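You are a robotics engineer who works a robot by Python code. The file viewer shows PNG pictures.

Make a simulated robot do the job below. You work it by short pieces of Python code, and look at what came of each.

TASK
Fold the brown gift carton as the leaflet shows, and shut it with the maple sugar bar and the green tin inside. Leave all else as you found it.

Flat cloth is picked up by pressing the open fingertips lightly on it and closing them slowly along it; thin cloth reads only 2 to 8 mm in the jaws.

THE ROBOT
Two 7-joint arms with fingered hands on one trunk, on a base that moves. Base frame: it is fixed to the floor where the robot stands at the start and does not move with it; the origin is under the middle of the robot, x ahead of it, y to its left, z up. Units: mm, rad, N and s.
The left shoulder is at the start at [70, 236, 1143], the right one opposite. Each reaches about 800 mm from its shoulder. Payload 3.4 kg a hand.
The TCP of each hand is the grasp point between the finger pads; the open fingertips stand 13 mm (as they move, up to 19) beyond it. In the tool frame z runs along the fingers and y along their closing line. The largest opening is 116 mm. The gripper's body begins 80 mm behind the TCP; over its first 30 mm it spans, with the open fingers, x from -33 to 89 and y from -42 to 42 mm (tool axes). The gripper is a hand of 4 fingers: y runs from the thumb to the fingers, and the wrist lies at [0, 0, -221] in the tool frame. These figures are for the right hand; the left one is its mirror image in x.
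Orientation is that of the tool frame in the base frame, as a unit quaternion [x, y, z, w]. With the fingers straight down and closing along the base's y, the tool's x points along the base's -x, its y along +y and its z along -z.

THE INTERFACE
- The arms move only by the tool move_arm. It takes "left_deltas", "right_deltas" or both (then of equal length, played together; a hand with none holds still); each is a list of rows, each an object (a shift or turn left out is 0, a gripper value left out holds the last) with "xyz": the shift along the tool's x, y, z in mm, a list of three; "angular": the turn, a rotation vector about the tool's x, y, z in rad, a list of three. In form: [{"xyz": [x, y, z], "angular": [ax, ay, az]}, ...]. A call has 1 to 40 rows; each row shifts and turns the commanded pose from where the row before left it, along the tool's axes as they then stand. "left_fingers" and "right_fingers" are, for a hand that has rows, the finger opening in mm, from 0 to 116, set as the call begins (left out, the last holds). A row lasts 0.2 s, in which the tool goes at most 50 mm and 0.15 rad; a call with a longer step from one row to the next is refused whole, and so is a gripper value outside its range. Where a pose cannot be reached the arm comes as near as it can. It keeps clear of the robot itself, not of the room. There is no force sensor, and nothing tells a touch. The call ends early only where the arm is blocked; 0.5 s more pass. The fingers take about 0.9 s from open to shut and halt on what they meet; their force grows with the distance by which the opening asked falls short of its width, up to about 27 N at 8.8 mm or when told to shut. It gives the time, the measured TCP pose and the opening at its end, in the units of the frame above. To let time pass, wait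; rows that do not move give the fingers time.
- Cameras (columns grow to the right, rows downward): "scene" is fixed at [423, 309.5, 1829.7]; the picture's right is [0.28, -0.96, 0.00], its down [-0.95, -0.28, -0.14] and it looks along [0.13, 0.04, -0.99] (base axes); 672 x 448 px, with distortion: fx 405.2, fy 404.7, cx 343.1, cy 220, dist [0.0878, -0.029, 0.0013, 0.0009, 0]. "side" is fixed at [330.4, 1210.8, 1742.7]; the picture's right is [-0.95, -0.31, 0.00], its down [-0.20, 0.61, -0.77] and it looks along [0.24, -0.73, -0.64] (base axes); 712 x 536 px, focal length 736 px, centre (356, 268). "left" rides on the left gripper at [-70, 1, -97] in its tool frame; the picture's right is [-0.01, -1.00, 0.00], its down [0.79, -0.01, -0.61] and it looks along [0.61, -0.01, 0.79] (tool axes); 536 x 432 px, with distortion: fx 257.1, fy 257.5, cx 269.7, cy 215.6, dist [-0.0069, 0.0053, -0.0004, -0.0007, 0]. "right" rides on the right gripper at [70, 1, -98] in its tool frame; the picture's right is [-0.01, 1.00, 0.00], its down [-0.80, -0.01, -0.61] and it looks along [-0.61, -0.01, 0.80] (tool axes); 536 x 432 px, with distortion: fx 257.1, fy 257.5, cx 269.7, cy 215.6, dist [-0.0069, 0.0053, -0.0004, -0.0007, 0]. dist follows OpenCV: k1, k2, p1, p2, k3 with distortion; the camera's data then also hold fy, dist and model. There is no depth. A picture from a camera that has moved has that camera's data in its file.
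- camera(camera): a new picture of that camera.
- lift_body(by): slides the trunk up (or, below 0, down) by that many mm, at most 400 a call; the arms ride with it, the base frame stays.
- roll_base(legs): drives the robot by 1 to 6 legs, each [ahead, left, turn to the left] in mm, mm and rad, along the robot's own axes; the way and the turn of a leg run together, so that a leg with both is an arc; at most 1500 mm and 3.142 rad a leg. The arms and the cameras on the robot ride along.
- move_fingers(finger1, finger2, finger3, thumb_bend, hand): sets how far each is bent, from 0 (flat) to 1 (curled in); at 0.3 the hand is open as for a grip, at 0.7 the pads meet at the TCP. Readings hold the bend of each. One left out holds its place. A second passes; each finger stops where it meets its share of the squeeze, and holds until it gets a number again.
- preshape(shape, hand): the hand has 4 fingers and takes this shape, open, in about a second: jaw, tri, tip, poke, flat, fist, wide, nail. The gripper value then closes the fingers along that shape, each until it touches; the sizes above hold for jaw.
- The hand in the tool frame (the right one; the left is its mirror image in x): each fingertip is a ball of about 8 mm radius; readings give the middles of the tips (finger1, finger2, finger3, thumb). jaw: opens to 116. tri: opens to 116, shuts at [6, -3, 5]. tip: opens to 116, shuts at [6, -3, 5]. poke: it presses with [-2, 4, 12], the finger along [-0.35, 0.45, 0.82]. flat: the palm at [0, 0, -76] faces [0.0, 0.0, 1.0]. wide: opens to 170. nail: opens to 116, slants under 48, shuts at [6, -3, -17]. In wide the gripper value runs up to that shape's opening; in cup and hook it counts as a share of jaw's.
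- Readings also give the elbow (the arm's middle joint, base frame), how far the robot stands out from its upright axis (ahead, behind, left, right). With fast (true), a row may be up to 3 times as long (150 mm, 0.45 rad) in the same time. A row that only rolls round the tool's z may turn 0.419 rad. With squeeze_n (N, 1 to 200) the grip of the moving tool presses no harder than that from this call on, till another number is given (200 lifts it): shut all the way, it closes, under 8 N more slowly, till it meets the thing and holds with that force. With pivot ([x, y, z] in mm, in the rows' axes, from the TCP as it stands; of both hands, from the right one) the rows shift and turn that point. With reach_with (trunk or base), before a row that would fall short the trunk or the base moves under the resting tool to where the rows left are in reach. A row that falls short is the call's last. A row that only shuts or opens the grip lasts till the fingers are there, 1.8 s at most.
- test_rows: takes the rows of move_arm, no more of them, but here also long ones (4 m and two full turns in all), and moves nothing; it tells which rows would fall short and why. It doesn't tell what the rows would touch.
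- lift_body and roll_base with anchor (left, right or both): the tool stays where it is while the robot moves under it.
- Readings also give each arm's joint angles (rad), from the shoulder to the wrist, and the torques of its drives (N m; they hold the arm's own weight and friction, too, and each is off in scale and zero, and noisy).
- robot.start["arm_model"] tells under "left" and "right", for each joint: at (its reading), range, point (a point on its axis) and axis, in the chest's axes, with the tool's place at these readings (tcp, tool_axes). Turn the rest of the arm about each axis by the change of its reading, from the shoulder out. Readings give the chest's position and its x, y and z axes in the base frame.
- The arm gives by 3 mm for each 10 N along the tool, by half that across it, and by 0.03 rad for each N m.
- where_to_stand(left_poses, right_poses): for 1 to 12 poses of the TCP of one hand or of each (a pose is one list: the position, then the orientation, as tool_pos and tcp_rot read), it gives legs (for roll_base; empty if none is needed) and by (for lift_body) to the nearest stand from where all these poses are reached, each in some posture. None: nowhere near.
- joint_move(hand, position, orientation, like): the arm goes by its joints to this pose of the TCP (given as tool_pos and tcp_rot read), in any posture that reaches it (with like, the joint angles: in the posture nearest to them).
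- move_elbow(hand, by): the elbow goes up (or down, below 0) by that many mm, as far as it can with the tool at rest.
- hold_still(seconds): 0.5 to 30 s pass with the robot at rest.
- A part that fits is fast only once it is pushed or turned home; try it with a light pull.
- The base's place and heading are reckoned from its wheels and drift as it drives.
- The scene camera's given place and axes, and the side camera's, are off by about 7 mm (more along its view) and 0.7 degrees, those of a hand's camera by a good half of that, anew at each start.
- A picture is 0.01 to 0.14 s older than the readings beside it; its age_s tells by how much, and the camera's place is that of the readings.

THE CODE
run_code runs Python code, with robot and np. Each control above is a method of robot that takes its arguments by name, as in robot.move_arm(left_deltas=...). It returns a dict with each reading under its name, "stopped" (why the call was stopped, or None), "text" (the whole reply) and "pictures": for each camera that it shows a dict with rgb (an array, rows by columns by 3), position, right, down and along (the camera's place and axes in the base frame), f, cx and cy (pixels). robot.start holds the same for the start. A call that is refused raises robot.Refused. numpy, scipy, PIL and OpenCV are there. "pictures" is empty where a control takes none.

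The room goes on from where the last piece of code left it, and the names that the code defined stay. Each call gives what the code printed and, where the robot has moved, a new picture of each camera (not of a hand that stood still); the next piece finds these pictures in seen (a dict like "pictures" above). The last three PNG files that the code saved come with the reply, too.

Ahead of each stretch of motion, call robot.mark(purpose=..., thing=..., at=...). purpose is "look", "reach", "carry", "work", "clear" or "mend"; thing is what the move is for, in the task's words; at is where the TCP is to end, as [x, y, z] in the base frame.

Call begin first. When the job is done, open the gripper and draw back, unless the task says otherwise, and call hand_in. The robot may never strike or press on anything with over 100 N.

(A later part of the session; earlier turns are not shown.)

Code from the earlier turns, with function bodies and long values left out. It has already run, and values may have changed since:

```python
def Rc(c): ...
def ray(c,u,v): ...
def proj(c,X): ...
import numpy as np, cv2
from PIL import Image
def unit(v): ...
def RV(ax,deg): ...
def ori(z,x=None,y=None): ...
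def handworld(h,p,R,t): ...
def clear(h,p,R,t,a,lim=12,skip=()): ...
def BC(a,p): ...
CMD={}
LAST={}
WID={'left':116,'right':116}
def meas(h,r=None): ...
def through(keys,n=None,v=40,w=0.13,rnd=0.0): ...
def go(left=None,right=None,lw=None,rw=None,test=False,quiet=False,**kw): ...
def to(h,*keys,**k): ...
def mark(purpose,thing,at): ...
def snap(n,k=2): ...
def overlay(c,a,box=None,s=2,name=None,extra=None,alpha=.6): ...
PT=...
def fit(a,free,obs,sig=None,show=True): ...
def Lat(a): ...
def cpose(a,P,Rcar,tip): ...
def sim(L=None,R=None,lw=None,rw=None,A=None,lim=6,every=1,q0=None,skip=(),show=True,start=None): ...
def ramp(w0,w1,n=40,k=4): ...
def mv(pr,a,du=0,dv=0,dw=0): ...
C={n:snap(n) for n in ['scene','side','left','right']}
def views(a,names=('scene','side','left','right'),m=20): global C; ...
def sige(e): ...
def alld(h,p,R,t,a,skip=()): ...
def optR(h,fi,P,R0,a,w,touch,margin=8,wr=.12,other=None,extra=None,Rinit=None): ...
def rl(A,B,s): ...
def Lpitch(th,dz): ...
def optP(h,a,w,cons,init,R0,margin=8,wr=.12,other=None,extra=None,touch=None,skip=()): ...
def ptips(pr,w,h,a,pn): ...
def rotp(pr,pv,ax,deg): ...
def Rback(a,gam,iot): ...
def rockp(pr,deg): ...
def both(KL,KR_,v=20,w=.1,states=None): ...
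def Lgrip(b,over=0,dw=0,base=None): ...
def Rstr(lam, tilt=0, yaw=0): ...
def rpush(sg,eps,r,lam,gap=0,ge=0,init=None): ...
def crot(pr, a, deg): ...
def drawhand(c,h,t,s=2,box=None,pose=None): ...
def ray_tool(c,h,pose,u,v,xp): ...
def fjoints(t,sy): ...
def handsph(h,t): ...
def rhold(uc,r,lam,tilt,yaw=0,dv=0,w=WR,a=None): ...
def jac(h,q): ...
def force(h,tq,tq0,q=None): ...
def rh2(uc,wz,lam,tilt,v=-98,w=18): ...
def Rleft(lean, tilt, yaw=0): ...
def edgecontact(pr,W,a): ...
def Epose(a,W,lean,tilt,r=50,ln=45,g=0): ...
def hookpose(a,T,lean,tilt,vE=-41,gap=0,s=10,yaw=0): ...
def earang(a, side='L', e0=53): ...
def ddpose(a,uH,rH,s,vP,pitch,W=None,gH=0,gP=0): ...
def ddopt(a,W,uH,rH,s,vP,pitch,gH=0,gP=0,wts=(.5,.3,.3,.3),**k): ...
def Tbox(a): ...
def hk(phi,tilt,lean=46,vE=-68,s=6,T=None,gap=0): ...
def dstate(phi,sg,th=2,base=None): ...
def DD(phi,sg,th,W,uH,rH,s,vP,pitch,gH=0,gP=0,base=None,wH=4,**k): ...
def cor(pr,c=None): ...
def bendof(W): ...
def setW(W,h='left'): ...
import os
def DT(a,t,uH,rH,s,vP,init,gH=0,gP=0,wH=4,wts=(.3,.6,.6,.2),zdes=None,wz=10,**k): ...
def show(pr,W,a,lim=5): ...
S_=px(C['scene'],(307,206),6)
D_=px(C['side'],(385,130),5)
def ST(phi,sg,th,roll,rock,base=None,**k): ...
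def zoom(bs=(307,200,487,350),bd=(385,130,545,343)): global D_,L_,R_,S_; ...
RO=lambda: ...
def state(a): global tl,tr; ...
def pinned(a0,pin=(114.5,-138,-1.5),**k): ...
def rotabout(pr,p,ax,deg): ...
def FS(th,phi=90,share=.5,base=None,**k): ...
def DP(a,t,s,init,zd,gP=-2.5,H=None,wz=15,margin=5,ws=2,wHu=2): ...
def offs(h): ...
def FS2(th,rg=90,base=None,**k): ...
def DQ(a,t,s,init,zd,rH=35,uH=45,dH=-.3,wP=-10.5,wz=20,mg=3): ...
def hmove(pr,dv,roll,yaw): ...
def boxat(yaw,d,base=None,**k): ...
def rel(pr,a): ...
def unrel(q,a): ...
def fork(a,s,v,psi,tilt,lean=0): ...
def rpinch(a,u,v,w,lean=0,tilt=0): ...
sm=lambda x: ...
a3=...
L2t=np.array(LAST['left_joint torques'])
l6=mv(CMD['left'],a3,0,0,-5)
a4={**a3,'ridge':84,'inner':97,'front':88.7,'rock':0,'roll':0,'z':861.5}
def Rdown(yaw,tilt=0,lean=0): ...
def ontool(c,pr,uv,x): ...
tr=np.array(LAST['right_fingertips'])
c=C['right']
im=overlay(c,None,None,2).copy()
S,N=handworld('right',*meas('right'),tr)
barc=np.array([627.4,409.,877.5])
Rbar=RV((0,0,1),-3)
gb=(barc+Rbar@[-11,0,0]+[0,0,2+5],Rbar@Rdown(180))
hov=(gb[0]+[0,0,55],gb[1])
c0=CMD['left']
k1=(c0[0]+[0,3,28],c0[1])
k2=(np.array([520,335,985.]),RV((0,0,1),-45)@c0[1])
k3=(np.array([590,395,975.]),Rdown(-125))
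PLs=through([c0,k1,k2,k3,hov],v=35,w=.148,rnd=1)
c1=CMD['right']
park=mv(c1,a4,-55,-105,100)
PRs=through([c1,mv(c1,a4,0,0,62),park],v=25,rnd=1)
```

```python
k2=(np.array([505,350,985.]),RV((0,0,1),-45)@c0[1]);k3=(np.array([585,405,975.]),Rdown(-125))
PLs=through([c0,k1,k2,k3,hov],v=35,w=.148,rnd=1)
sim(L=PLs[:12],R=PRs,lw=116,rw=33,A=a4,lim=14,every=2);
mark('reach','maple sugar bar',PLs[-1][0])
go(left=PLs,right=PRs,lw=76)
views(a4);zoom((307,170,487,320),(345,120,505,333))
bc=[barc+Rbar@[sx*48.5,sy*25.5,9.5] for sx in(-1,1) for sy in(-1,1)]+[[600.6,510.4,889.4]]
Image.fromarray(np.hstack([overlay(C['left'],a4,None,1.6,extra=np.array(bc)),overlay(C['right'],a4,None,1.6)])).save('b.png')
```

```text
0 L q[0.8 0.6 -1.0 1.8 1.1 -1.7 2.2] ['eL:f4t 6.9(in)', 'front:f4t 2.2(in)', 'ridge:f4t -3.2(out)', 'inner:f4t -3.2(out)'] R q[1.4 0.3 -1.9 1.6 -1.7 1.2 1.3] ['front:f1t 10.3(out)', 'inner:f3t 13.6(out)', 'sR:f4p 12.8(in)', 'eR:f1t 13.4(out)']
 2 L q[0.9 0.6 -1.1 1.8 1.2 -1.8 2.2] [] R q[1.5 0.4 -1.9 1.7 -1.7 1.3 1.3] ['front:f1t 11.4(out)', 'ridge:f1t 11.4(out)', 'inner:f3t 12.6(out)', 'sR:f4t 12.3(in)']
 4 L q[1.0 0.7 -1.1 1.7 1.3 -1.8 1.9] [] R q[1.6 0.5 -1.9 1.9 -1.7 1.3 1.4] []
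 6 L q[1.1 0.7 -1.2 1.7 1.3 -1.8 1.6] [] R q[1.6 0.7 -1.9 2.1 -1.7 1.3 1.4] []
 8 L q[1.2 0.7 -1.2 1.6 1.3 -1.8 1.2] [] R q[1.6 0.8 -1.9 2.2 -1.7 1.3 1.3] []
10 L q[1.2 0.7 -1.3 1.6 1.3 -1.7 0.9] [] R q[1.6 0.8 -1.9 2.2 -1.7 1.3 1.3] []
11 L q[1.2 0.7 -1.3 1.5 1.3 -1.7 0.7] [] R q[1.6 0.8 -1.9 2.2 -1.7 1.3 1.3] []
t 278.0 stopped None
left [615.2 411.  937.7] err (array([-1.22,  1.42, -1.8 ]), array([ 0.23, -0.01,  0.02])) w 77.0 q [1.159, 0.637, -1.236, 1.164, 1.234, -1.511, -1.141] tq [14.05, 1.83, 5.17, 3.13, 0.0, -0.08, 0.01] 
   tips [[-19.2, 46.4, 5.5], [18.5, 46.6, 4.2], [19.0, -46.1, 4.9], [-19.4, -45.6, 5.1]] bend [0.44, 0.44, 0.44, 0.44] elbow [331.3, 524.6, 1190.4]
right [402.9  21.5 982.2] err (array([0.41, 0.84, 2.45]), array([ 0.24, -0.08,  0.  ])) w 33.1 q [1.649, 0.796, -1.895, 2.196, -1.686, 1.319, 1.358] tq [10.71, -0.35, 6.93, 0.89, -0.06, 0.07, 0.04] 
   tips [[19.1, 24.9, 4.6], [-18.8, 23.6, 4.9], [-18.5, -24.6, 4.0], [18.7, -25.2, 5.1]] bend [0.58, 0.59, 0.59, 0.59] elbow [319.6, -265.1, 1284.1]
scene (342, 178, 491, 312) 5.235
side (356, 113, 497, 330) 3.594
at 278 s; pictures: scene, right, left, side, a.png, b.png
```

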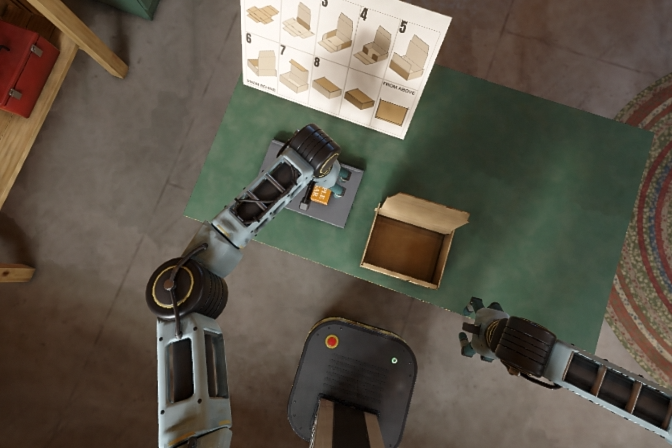

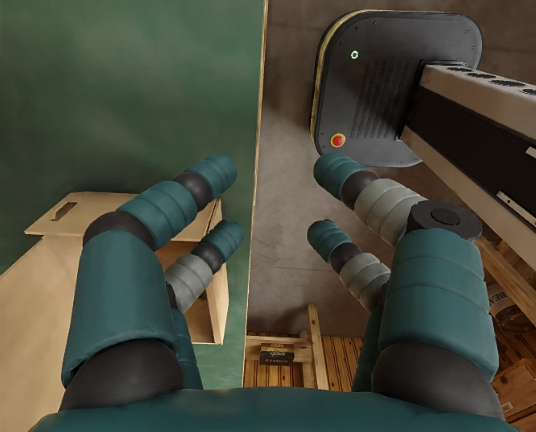

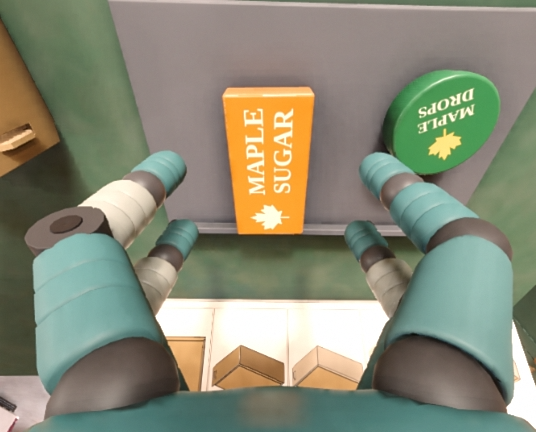

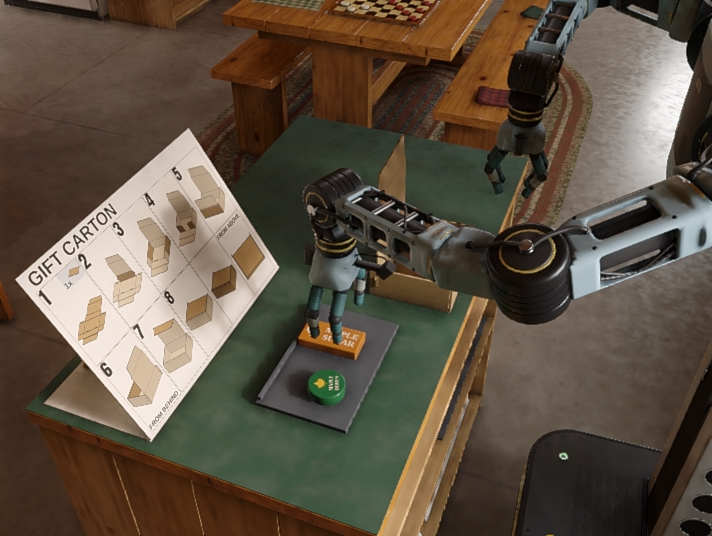

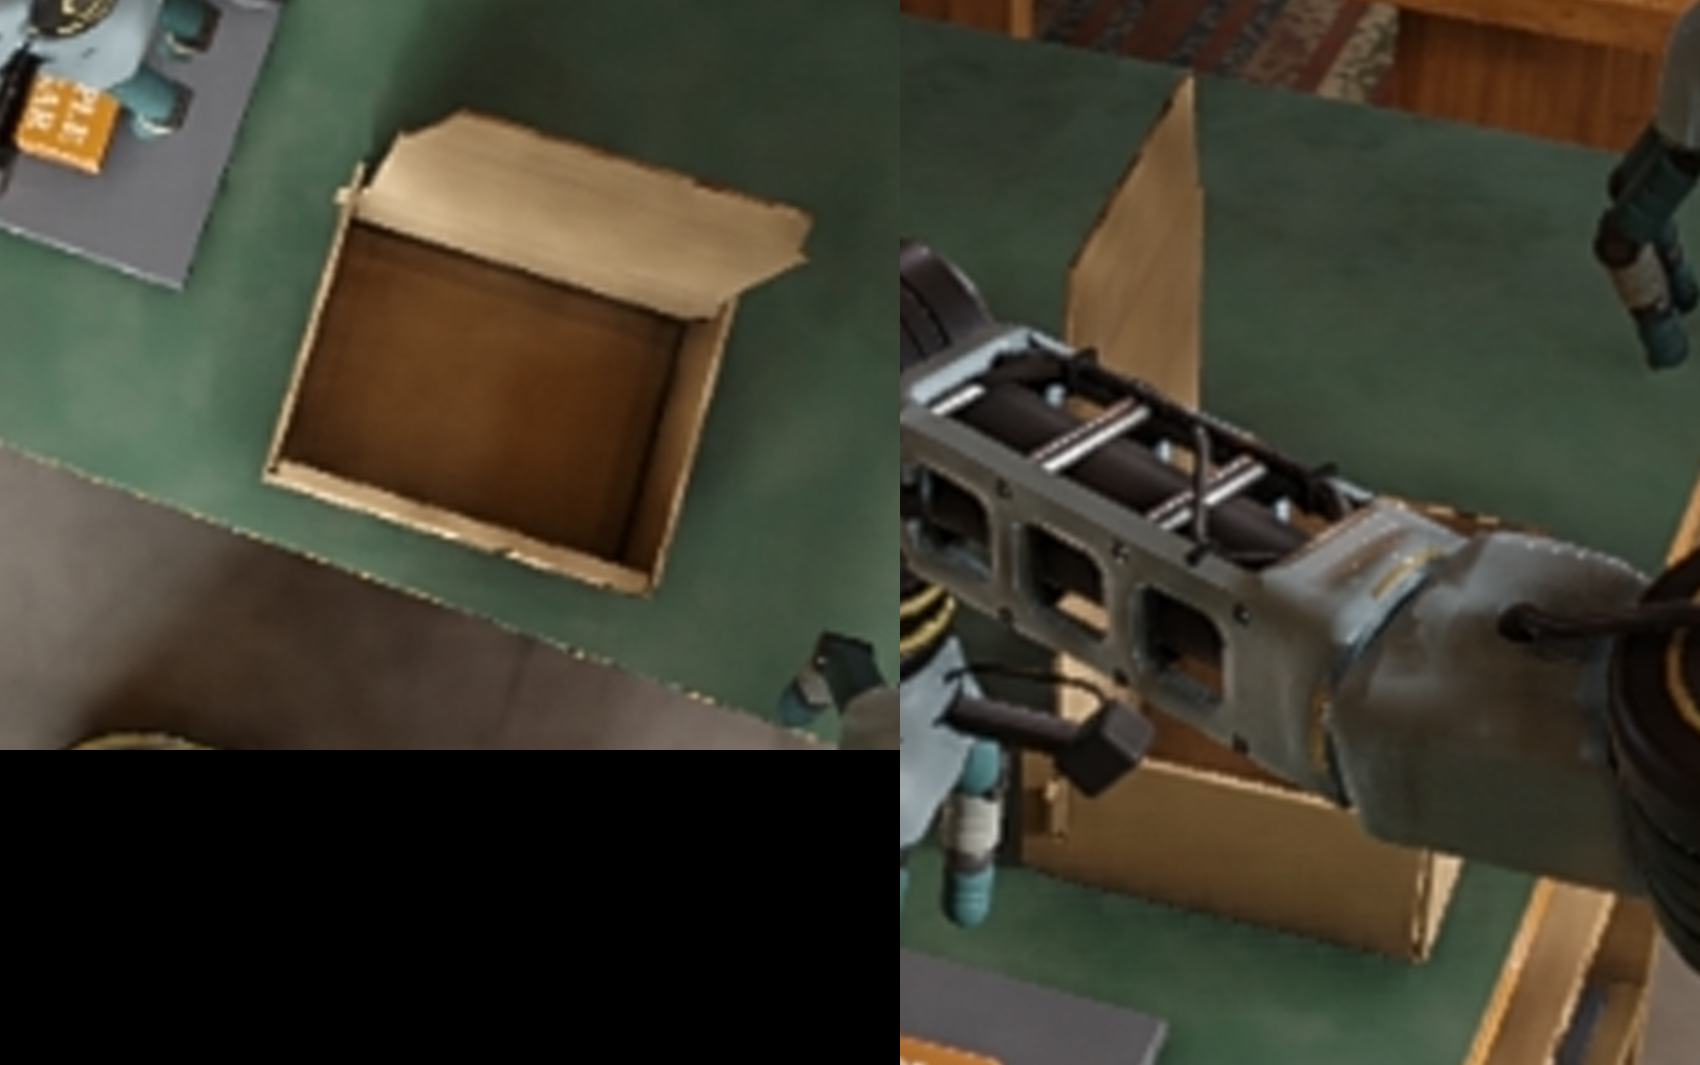

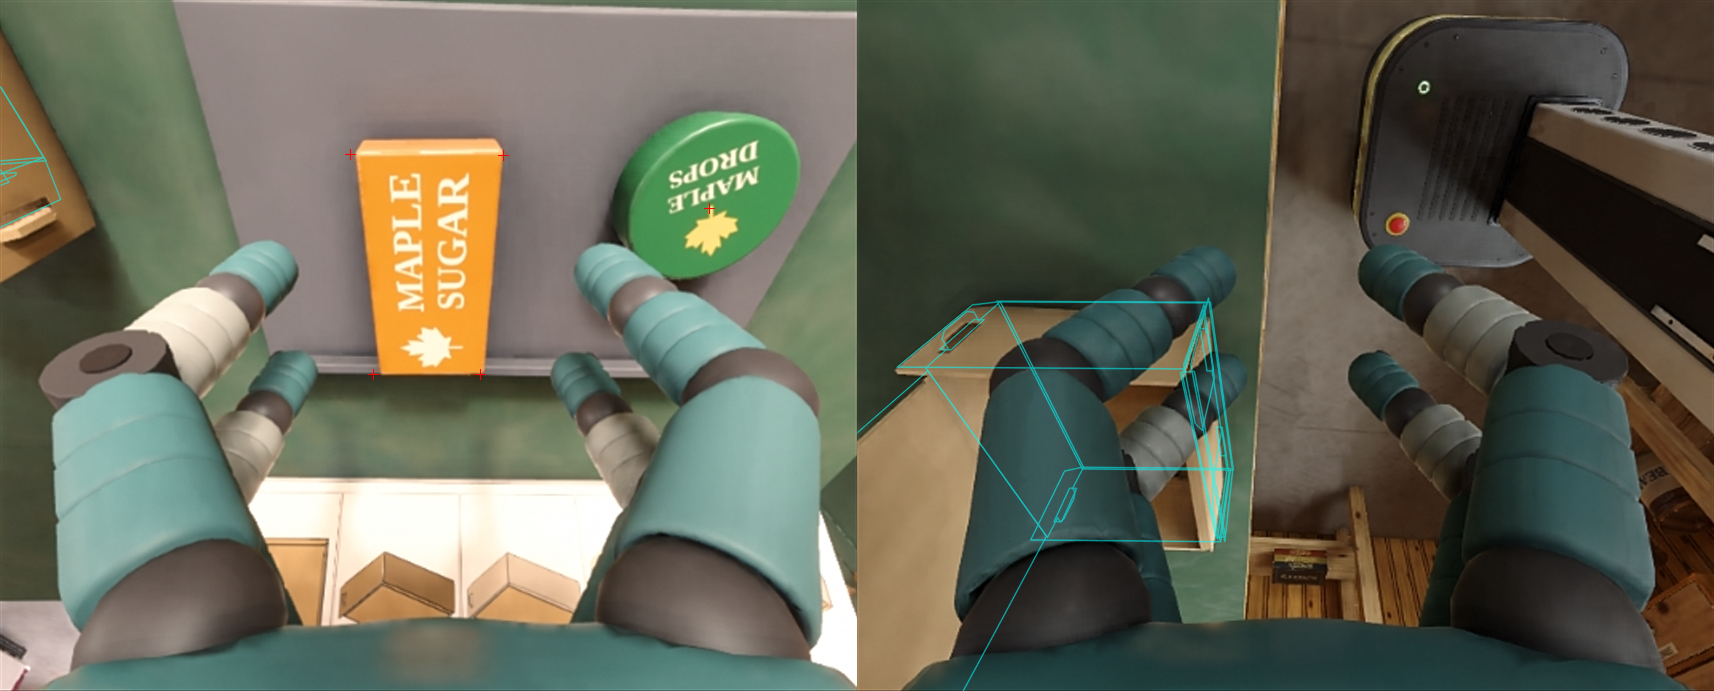

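```python
import inspect
views(a4)
print(PT.keys() if hasattr(PT,'keys') else PT)
print(PT)
print(LAST['text'] if 'text' in LAST else LAST.keys())
```

```text
scene (342, 178, 491, 312) 5.235
side (356, 113, 497, 330) 3.594
dict_keys(['tuckL', 'tuckR', 'lidL', 'lidR', 'tuckbL', 'tuckbR', 'backL', 'backR', 'sLb', 'sRb', 'sLf', 'sRf', 'sLb0', 'sRb0', 'BL', 'BR', 'FL', 'FR', 'slotL', 'slotR', 'ssL', 'ssR', 'eL', 'eR', 'eL0', 'eR0', 'eL2', 'eR2', 'frL', 'frR', 'inL', 'inR'])
{'tuckL': ('tuck', 372, 66), 'tuckR': ('tuck', 372, -66), 'lidL': ('lid', 317.5, 83), 'lidR': ('lid', 317.5, -83), 'tuckbL': ('tuck', 318, 77), 'tuckbR': ('tuck', 318, -77), 'backL': ('back', 194, 85), 'backR': ('back', 194, -85), 'sLb': ('sL', 145, 150), 'sRb': ('sR', 145, -150), 'sLf': ('sL', 0.8, 149.5), 'sRf': ('sR', 0.8, -149.5), 'sLb0': ('sL', 145, 90), 'sRb0': ('sR', 145, -90), 'BL': ('base', 131.7, 85.3), 'BR': ('base', 131.7, -85.3), 'FL': ('base', 0.3, 88.5), 'FR': ('base', 0.3, -88.5), 'slotL': ('base', 4.8, 47.7), 'slotR': ('base', 4.8, -47.7), 'ssL': ('sL', 130.5, 121), 'ssR': ('sR', 130.5, -121), 'eL': ('eL', -58.3, 137.7), 'eR': ('eR', -58.3, -137.7), 'eL0': ('eL', -58.3, 90), 'eR0': ('eR', -58.3, -90), 'eL2': ('eL', -42, 148), 'eR2': ('eR', -42, -148), 'frL': ('front', -65, 88.5), 'frR': ('front', -65, -88.5), 'inL': ('inner', -132.5, 81.5), 'inR': ('inner', -132.5, -81.5)}
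t: 278.0
left_tool_pos: [615.2, 411.0, 937.7]
left_tcp_rot: [1.0, -0.026, 0.0, -0.002]
left_width: 77.0
left_shape: jaw
left_bend: [0.44, 0.44, 0.44, 0.44]
left_fingertips: [[-19.2, 46.4, 5.5], [18.5, 46.6, 4.2], [19.0, -46.1, 4.9], [-19.4, -45.6, 5.1]]
left_joint angles: [1.159, 0.637, -1.236, 1.164, 1.234, -1.511, -1.141]
left_joint torques: [14.05, 1.83, 5.17, 3.13, 0.0, -0.08, 0.01]
left_elbow: [331.3, 524.6, 1190.4]
right_tool_pos: [402.9, 21.5, 982.2]
right_tcp_rot: [0.724, -0.69, -0.001, -0.002]
right_width: 33.1
right_shape: jaw
right_bend: [0.58, 0.59, 0.59, 0.59]
right_fingertips: [[19.1, 24.9, 4.6], [-18.8, 23.6, 4.9], [-18.5, -24.6, 4.0], [18.7, -25.2, 5.1]]
right_joint angles: [1.649, 0.796, -1.895, 2.196, -1.686, 1.319, 1.358]
right_joint torques: [10.71, -0.35, 6.93, 0.89, -0.06, 0.07, 0.04]
right_elbow: [319.6, -265.1, 1284.1]
left joints allow a turn about the tool's z of: [1.745, -4.189]
right joints allow a turn about the tool's z of: [1.571, -4.363]
trunk travel left (down, up): [-780.0, 160.0]
robot x, y, heading: [42.3, 145.7, -0.0]
stands out: [622.0, 263.0, 449.0, 481.0]
chest position: [44.9, 149.5, 1275.1]
chest axes: [[1.0, -0.0008, -0.003], [0.0008, 1.0, -0.0002], [0.003, 0.0002, 1.0]]
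at 278 s; pictures: a.png, b.png
```

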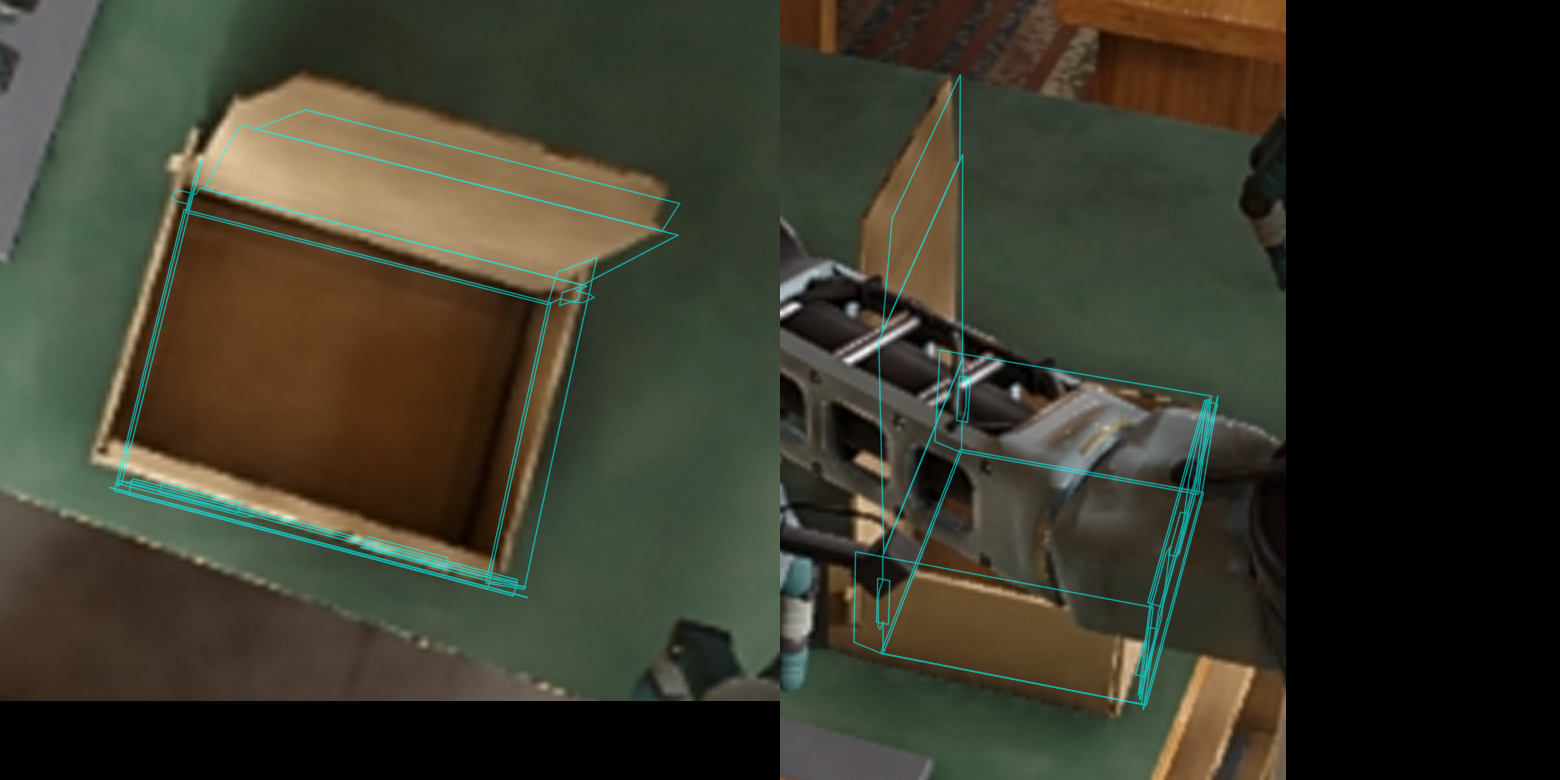

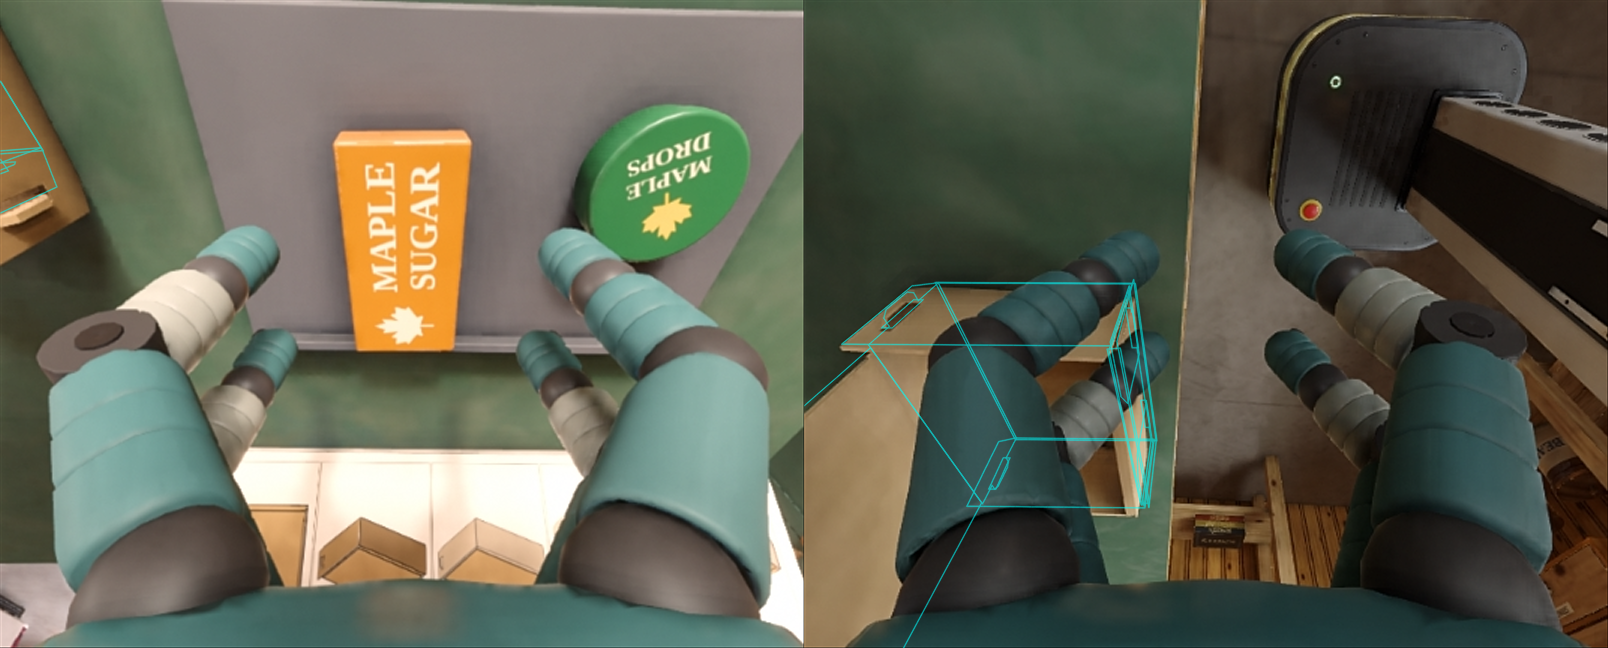

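```python
print(S_('sLb',360,163) if True else '')
obs=[S_('sLb',360,163),S_('BL',352,221),S_('BR',683,322),S_('lidL',402,133),S_('lidR',806,260),S_('tuckL',463,111),S_('tuckR',812,216),
S_(('sL',-1,150),264,480),S_(('sR',-1,-150),650,595),D_('tuckR',1191,74),D_('tuckL',1070,272),D_(('sL',145,90,-3),1020,860),D_(('front',-2,88.5,-3),1424,961)]
a5=fit(a4,['x','y','yaw','lid','tuck'],obs)
print(a5)
views(a5)
```

```text
({'position': array([ 424.9,  307.4, 1831.1]), 'right': array([ 0.3, -1. ,  0. ]), 'down': array([-1. , -0.3, -0.1]), 'along': array([ 0.1,  0. , -1. ]), 'f': 405.2, 'cx': 343.1, 'cy': 220.0, 'fy': 404.7, 'dist': array([ 0.1, -0. ,  0. ,  0. ,  0. ]), 'model': 'radial', 'age_s': 0.108, 'rgb': array([[[ 64,  38,  18],
        [ 62,  36,  16],
        [ 58,  32,  14],
        ...,
        [ 87,  77,  74],
        [ 87,  76,  74],
        [ 88,  76,  74]],

       [[ 64,  38,  19],
        [ 62,  36,  16],
        [ 60,  35,  16],
        ...,
        [ 88,  76,  74],
        [ 89,  78,  76],
        [ 89,  78,  76]],

       [[ 63,  38,  18],
        [ 62,  36,  17],
        [ 59,  34,  16],
        ...,
        [ 88,  77,  75],
        [ 88,  77,  76],
        [ 89,  78,  76]],

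       ...,

       [[ 50,  32,  20],
        [ 51,  33,  21],
        [ 52,  34,  22],
        ...,
        [133, 126, 118],
        [130, 124, 118],
        [127, 124, 118]],

       [[ 48,  31,  19],
        [ 50,  32,  20],
        [ 50,  33,  20],
        ...,
        [135, 126, 118],
        [134, 125, 118],
        [130, 123, 115]],

       [[ 49,  30,  18],
        [ 50,  32,  20],
        [ 50,  32,  20],
        ...,
        [134, 126, 116],
        [135, 126, 118],
        [133, 124, 116]]], shape=(448, 672, 3), dtype=uint8)}, 'sLb', 379.0, 202.6)
{'x': '457.4+-0.8', 'y': '184.3+-0.9', 'yaw': '-1.6+-0.3', 'lid': '-0.1+-0.5', 'tuck': '-1.0+-1.6'} cam shifts [-0.2  0.2 -0.1  0.2 -0.1  0.1]
[('sLb', [0.8, 0.3]), ('BL', [-0.8, -1.3]), ('BR', [1.3, -0.1]), ('lidL', [-0.8, -0.0]), ('lidR', [0.7, 0.0]), ('tuckL', [-0.3, -0.0]), ('tuckR', [0.2, 0.6]), (('sL', -1, 150), [0.8, -1.6]), (('sR', -1, -150), [-0.4, -0.0]), ('tuckR', [-0.5, -0.2]), ('tuckL', [0.0, -0.4]), (('sL', 145, 90, -3), [0.2, 0.8]), (('front', -2, 88.5, -3), [0.9, 1.7])]
{'x': np.float64(457.4355407334241), 'y': np.float64(184.29594831373754), 'z': 861.5, 'yaw': np.float64(-1.6379169382001346), 'sL': np.float64(88.23060644040079), 'sR': np.float64(88.85971944929848), 'eL': 90, 'eR': 90, 'front': 88.7, 'back': np.float64(88.16977139137985), 'edge': 131, 'rock': 0, 'lid': np.float64(-0.12457901236151418), 'tuck': np.float64(-1.0351188273209007), 'roll': 0, 'ridge': 84, 'inner': 97}
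scene (339, 172, 489, 309) 5.2
side (349, 114, 495, 333) 3.562
at 278 s; pictures: a.png, b.png
```

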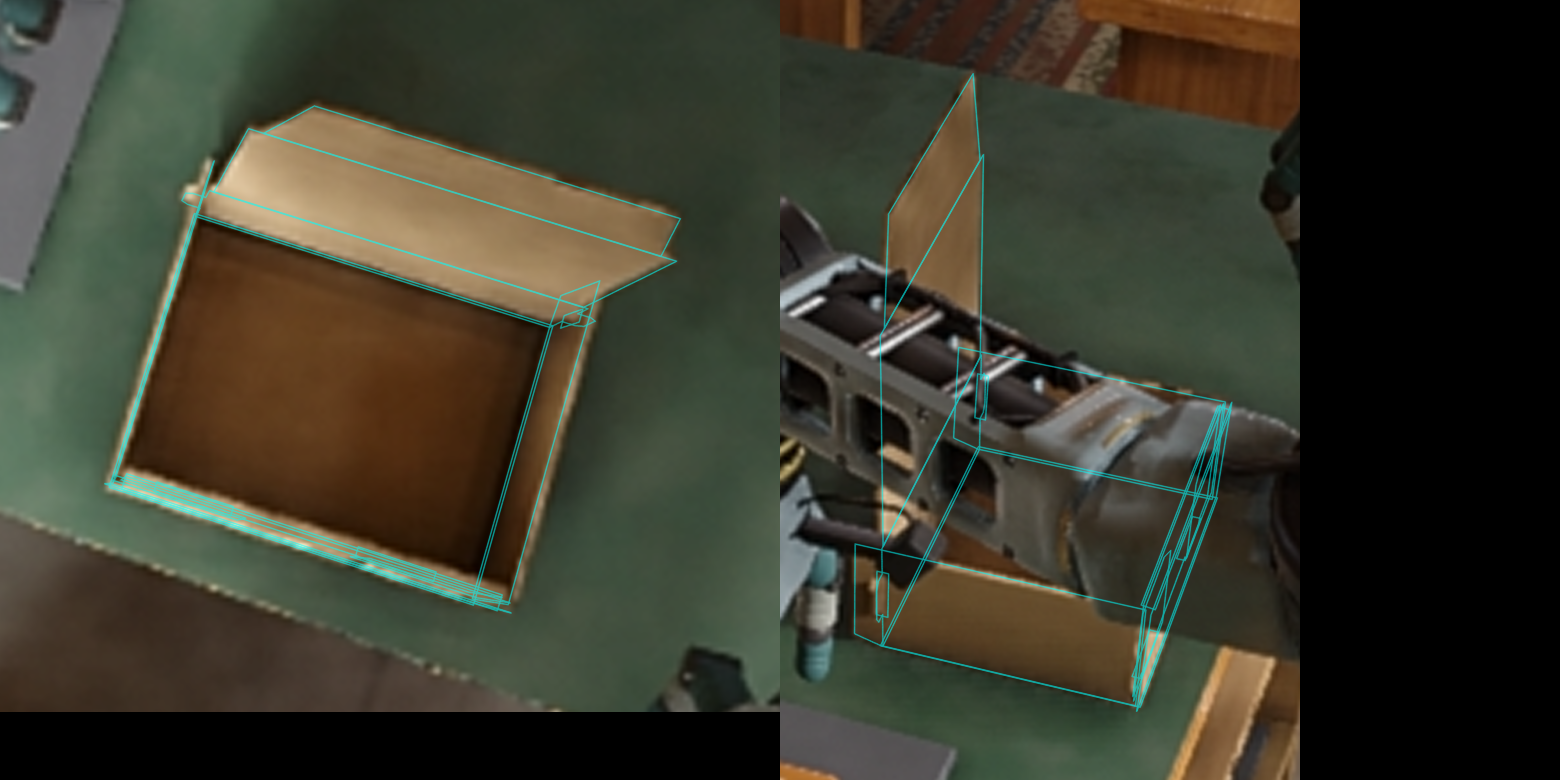

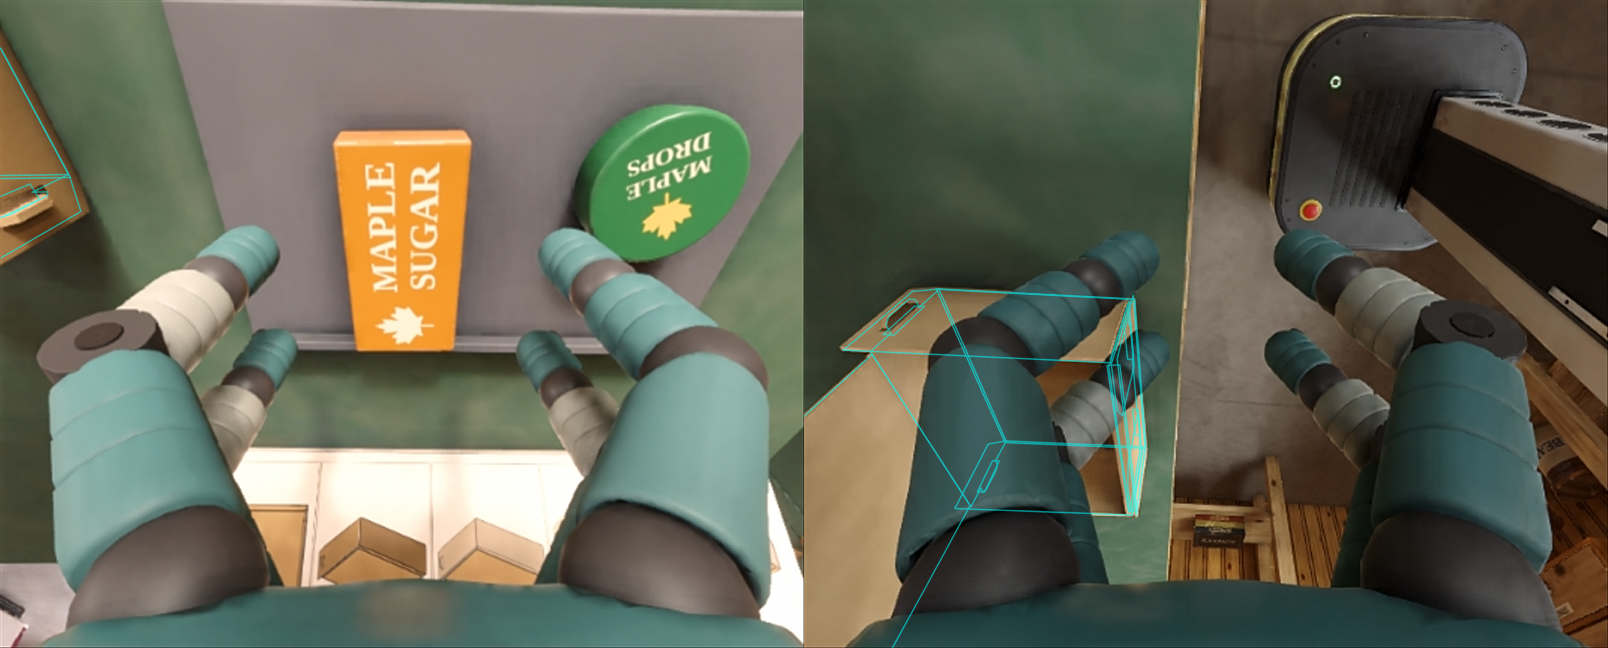

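```python
print('hov',hov[0],'gb',gb[0],'barc',barc, 'CMD',CMD['left'][0], WID)
a=a5
pb=cpose(a,(62,-18,11.5),Rdown(180),(0,0,5))
print(pb[0])
up1=(gb[0]+[0,0,75],gb[1]); up2=(pb[0]+[0,0,85],pb[1])
P=through([gb,up1,up2,pb],v=45,rnd=35)
print(len(P))
sim(L=P,lw=49,A=a,lim=14,every=1)
sim(L=[pb],lw=62,A=a,lim=20)
```

```text
hov [616.4 409.6 939.5] gb [616.4 409.6 884.5] barc [627.4 409.  877.5] CMD [616.4 409.6 939.5] {'left': 76, 'right': 34}
[518.9 164.5 878. ]
10
 0 L q[1.1 0.6 -1.3 1.1 1.2 -1.4 -1.2] ['tray:f1t 18.9', 'bar:f4t 1.8']
 1 L q[1.1 0.6 -1.2 1.1 1.2 -1.5 -1.1] []
 2 L q[1.2 0.6 -1.2 1.3 1.2 -1.5 -1.0] []
 3 L q[1.1 0.6 -1.3 1.4 1.2 -1.6 -0.9] ['lid:f2p 0.4(out)']
 4 L q[1.1 0.5 -1.3 1.4 1.2 -1.6 -0.8] ['back:f2t 10.1(in)', 'lid:body -3.3(in)', 'tuck:body -2.7(in)']
 5 L q[1.1 0.4 -1.3 1.4 1.2 -1.6 -0.7] ['lid:body 11.5(in)', 'tuck:bbox -6.6(out)', 'sL:f3t 12.7(out)']
 6 L q[1.1 0.3 -1.3 1.4 1.1 -1.6 -0.6] ['lid:bbox 13.3(in)', 'tuck:bbox 6.2(in)']
 7 L q[1.1 0.2 -1.3 1.4 1.1 -1.6 -0.5] []
 8 L q[1.1 0.2 -1.4 1.3 1.1 -1.5 -0.5] ['sR:f1p 10.8(in)']
 9 L q[1.0 0.2 -1.4 1.3 1.1 -1.5 -0.5] ['base:f1t 3.5(in)', 'sR:f1p 7.9(in)', 'TABLE:f1t 4.0']
 0 L q[1.0 0.2 -1.4 1.3 1.0 -1.5 -0.5] ['base:f1t 3.5(in)', 'lid:bbox 17.5(in)', 'tuck:wrist 18.8(in)', 'sR:f1p 5.6(in)', 'TABLE:f1t 4.0']
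at 278 s; pictures: none, as the robot has not moved
```

```python
pb=cpose(a,(60,-16,11.5),Rdown(180),(0,0,5))
k1=(gb[0]+[-5,0,70],gb[1]); k2=cpose(a,(56,165,92),Rdown(180),(0,0,5)); k3=cpose(a,(58,-16,92),Rdown(180),(0,0,5))
Pc=through([gb,k1,k2,k3,pb],v=42,rnd=30)
print(len(Pc))
sim(L=Pc,lw=49,A=a,lim=14,every=1)
# bar corners along the path
for p,R in Pc:
    cs=[BC(a,p+R@np.array([x,y,z])) for x in (-37.5,59.5) for y in (-24.5,24.5) for z in (16.5,)]
    cs=np.array(cs);print(cs.min(0).round(0),cs.max(0).round(0))
mark('reach','maple sugar bar',gb[0])
r=go(left=to('left',gb,v=25))
print(meas('left')[0]-gb[0])
```

```text
11
 0 L q[1.1 0.6 -1.3 1.1 1.2 -1.4 -1.2] ['tray:f1t 16.9', 'bar:f4t 0.3']
 1 L q[1.1 0.6 -1.2 1.1 1.2 -1.5 -1.1] []
 2 L q[1.1 0.7 -1.2 1.4 1.2 -1.5 -1.0] []
 3 L q[1.1 0.7 -1.2 1.5 1.2 -1.6 -0.9] []
 4 L q[1.1 0.6 -1.3 1.5 1.2 -1.6 -0.8] []
 5 L q[1.1 0.6 -1.3 1.6 1.2 -1.6 -0.7] []
 6 L q[1.1 0.5 -1.3 1.6 1.2 -1.6 -0.6] ['sL:f3t 8.6(out)']
 7 L q[1.1 0.4 -1.3 1.5 1.1 -1.6 -0.5] []
 8 L q[1.1 0.3 -1.4 1.4 1.1 -1.6 -0.5] []
 9 L q[1.0 0.2 -1.4 1.4 1.1 -1.5 -0.5] ['sR:f2p 11.8(in)']
10 L q[1.0 0.2 -1.4 1.3 1.1 -1.5 -0.5] ['base:f1t 3.5(in)', 'sR:f2p 9.9(in)', 'TABLE:f1t 4.0']
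[113. 204.  20.] [212. 255.  20.]
[110. 203.  48.] [208. 254.  48.]
[ 80. 182.  65.] [177. 233.  65.]
[ 59. 148.  70.] [156. 198.  70.]
[ 50. 108.  72.] [147. 157.  72.]
[36. 72. 71.] [133. 121.  71.]
[21. 33. 69.] [118.  82.  69.]
[21. -8. 63.] [118.  41.  63.]
[ 21. -40.  42.] [118.   9.  42.]
[ 22. -41.  14.] [119.   8.  14.]
[ 22. -40.   0.] [120.   8.   0.]
t 279.2 stopped None
left [614.7 409.7 883.2] err (array([-1.72,  0.12, -1.3 ]), array([ 0.23, -0.12,  0.14])) w 77.0 q [1.082, 0.578, -1.251, 1.049, 1.196, -1.4, -1.183] tq [14.09, 1.11, 4.74, 3.22, -0.03, -0.09, 0.09] 
   tips [[-19.2, 46.4, 5.5], [18.5, 46.6, 4.2], [19.0, -46.1, 4.9], [-19.4, -45.6, 5.1]] bend [0.44, 0.44, 0.44, 0.44] elbow [332.2, 512.3, 1166.9]
right [402.8  21.5 982.2] err (array([0.31, 0.84, 2.45]), array([ 0.24, -0.08,  0.  ])) w 33.1 q [1.649, 0.796, -1.895, 2.196, -1.688, 1.319, 1.358] tq [10.7, -0.3, 6.82, 0.86, -0.06, 0.04, 0.02] 
   tips [[19.1, 24.9, 4.6], [-18.8, 23.6, 4.9], [-18.5, -24.6, 4.0], [18.7, -25.2, 5.1]] bend [0.58, 0.59, 0.59, 0.59] elbow [319.6, -265.1, 1284.1]
[-1.7  0.1 -1.3]
at 279 s; pictures: scene, left, side
```

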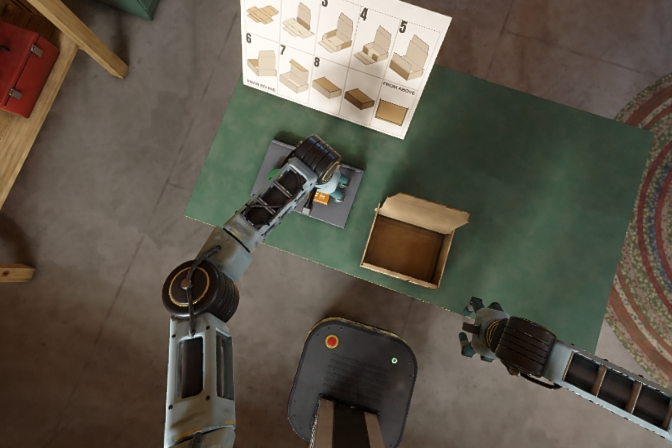

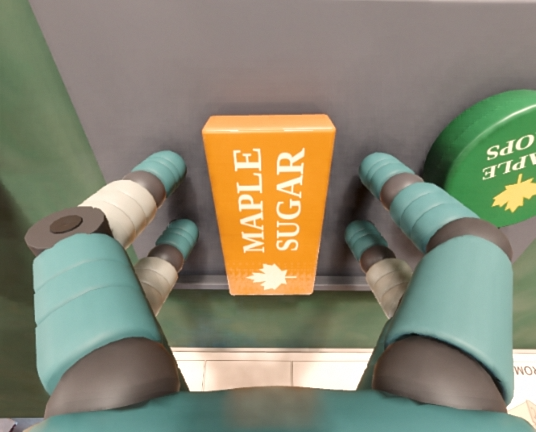

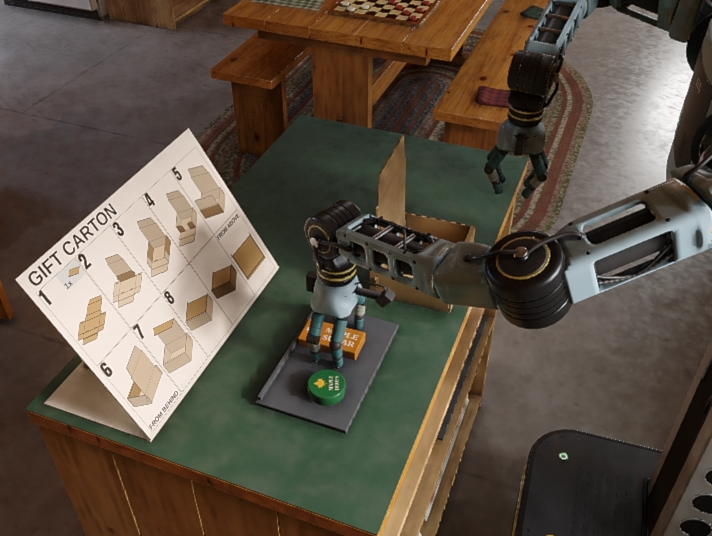

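```python
r=go(left=[CMD['left']]*3,lw=0,squeeze_n=12)
```

```text
t 281.3 stopped None
left [614.6 409.6 882.7] err (array([-1.82,  0.02, -1.8 ]), array([ 0.23, -0.12,  0.02])) w 44.8 q [1.08, 0.579, -1.251, 1.051, 1.194, -1.398, -1.183] tq [15.02, 1.47, 5.14, 2.99, 0.04, -0.22, 0.04] 
   tips [[-18.9, 31.5, 4.7], [19.1, 31.0, 4.2], [20.2, -30.4, 3.8], [-18.9, -28.8, 4.0]] bend [0.54, 0.54, 0.55, 0.55] elbow [332.2, 512.3, 1166.9]
right [402.9  21.5 982.2] err (array([0.41, 0.84, 2.45]), array([ 0.24, -0.08,  0.  ])) w 33.1 q [1.649, 0.796, -1.895, 2.196, -1.686, 1.319, 1.358] tq [10.67, -0.19, 6.75, 0.86, -0.09, 0.05, 0.05] 
   tips [[19.1, 24.9, 4.6], [-18.8, 23.6, 4.9], [-18.5, -24.6, 4.0], [18.7, -25.2, 5.1]] bend [0.58, 0.59, 0.59, 0.59] elbow [319.6, -265.1, 1284.1]
at 281 s; pictures: scene, left, side
```

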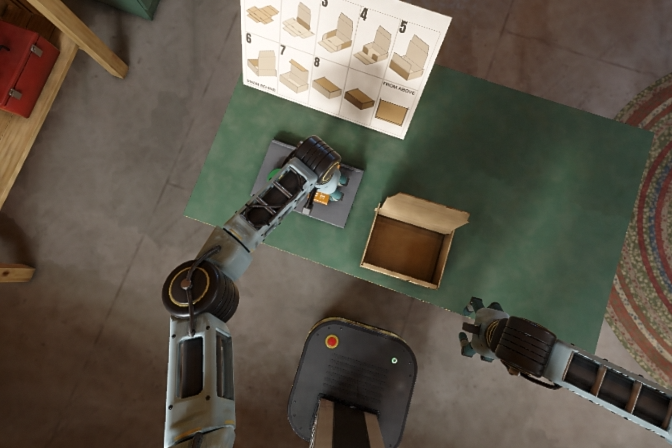

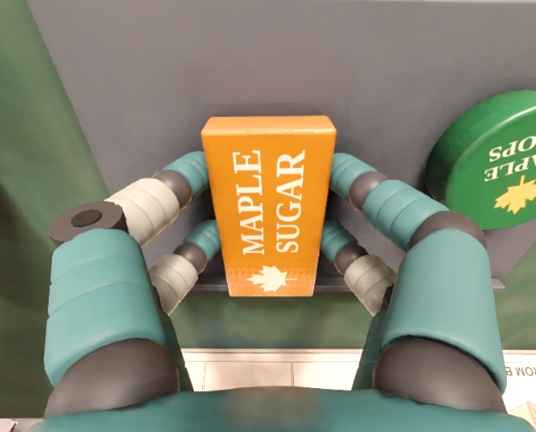

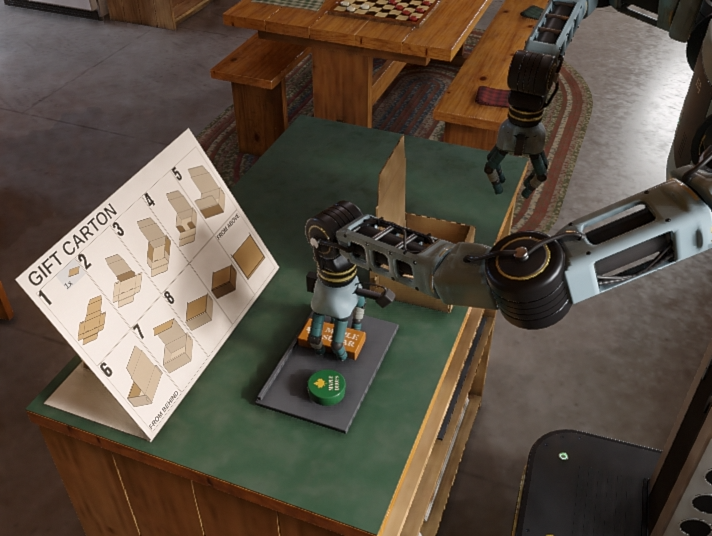

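```python
import cv2
def rayc(c,x,y):
    K=np.array([[c['f'],0,c['cx']],[0,c.get('fy',c['f']),c['cy']],[0,0,1.]]);d=np.array(c.get('dist',np.zeros(5)),float)
    n=cv2.undistortPoints(np.array([[[x,y]]],float),K,d)[0,0]
    v=n[0]*np.array(c['right'])+n[1]*np.array(c['down'])+np.array(c['along']);return np.array(c['position']),v/np.linalg.norm(v)
def onz(c,x,y,z):
    o,v=rayc(c,x,y);return o+v*(z-o[2])/v[2]
cl=snap('left');p,R=meas('left')
for z in (886,887.5):
    print([ (R.T@(onz(cl,x,y,z)-p)).round(1) for x,y in [(202,131),(336,128),(229,296),(313,295)]])
print([ (R.T@(onz(cl,x,y,868)-p)).round(1) for x,y in [(209,116),(328,115)]])
k1=(gb[0]+[-5,0,80],gb[1]); k2=cpose(a,(56,165,106),Rdown(180),(0,0,5)); k3=cpose(a,(58,-16,100),Rdown(180),(0,0,5))
Pc=to('left',k1,k2,k3,v=38,rnd=30)
print(len(Pc))
sim(L=Pc,lw=46,A=a,lim=14,every=1)
for p,R in Pc:
    cs=[BC(a,p+R@np.array([x,y,z])) for x in (-37.5,59.5) for y in (-24.5,24.5) for z in (16.5,)]
    cs=np.array(cs);print(cs.min(0).round(0),cs.max(0).round(0))
```

```text
[array([-36.1,  24.5,  -3.5]), array([-37.4, -24.1,  -3.3]), array([62.8, 23.7, -3.3]), array([ 61.8, -26.4,  -3.1])]
[array([-36.6,  24.1,  -5. ]), array([-37.9, -23.7,  -4.8]), array([60.7, 23.3, -4.8]), array([ 59.7, -26. ,  -4.6])]
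[array([-36.2,  25.4,  14.5]), array([-36.9, -24.5,  14.7])]
11
 0 L q[1.1 0.6 -1.2 1.1 1.2 -1.4 -1.2] ['tray:f1t 15.4', 'bar:f4t -1.8']
 1 L q[1.1 0.6 -1.2 1.1 1.2 -1.5 -1.2] ['bar:f4t 21.9']
 2 L q[1.1 0.7 -1.2 1.3 1.2 -1.5 -1.1] []
 3 L q[1.1 0.7 -1.2 1.5 1.2 -1.6 -0.9] []
 4 L q[1.1 0.7 -1.2 1.5 1.2 -1.6 -0.8] []
 5 L q[1.1 0.6 -1.2 1.6 1.2 -1.6 -0.7] []
 6 L q[1.1 0.6 -1.2 1.7 1.2 -1.7 -0.6] []
 7 L q[1.1 0.5 -1.3 1.6 1.2 -1.7 -0.5] []
 8 L q[1.1 0.4 -1.3 1.6 1.2 -1.7 -0.5] []
 9 L q[1.1 0.3 -1.3 1.5 1.2 -1.7 -0.5] []
10 L q[1.1 0.3 -1.3 1.5 1.1 -1.7 -0.5] []
[114. 204.  19.] [212. 255.  19.]
[112. 204.  44.] [210. 255.  44.]
[ 92. 191.  69.] [190. 242.  69.]
[ 68. 166.  77.] [166. 216.  77.]
[ 56. 132.  81.] [153. 182.  81.]
[ 40. 102.  90.] [137. 151.  90.]
[23. 70. 92.] [120. 119.  92.]
[20. 34. 91.] [117.  83.  91.]
[20. -3. 90.] [117.  46.  90.]
[ 20. -28.  89.] [117.  21.  89.]
[ 20. -41.  88.] [118.   8.  88.]
at 281 s; pictures: none, as the robot has not moved
```

```python
k2=cpose(a,(56,185,106),Rdown(180),(0,0,5));k3=cpose(a,(58,-16,92),Rdown(180),(0,0,5));k25=cpose(a,(56,20,106),Rdown(180),(0,0,5))
mark('carry','maple sugar bar',pb[0])
r=go(left=to('left',k1,k2,k25,k3,v=38,rnd=25))
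views(a)
```

```text
t 284.9 stopped None
left [512.3 165.4 957.4] err (array([-2.65, -1.24, -1.1 ]), array([ 0.23, -0.  ,  0.03])) w 44.8 q [1.152, 0.274, -1.333, 1.491, 1.155, -1.649, -0.447] tq [13.54, -0.85, 6.14, 3.73, 0.02, -0.21, 0.11] 
   tips [[-18.9, 31.5, 4.7], [19.1, 31.0, 4.2], [20.2, -30.4, 3.8], [-18.9, -28.8, 4.0]] bend [0.54, 0.54, 0.55, 0.55] elbow [359.9, 431.8, 1167.5]
right [401.1  20.2 982. ] err (array([-1.39, -0.46,  2.25]), array([ 0.24, -0.08,  0.  ])) w 33.1 q [1.655, 0.798, -1.892, 2.197, -1.681, 1.323, 1.358] tq [10.69, -0.43, 6.84, 0.99, -0.07, 0.06, 0.02] 
   tips [[19.1, 24.9, 4.6], [-18.8, 23.6, 4.9], [-18.5, -24.6, 4.0], [18.7, -25.2, 5.1]] bend [0.58, 0.59, 0.59, 0.59] elbow [321.1, -262.9, 1280.9]
scene (339, 172, 489, 309) 5.2
side (349, 114, 495, 333) 3.562
at 285 s; pictures: scene, left, side, a.png, b.png
```

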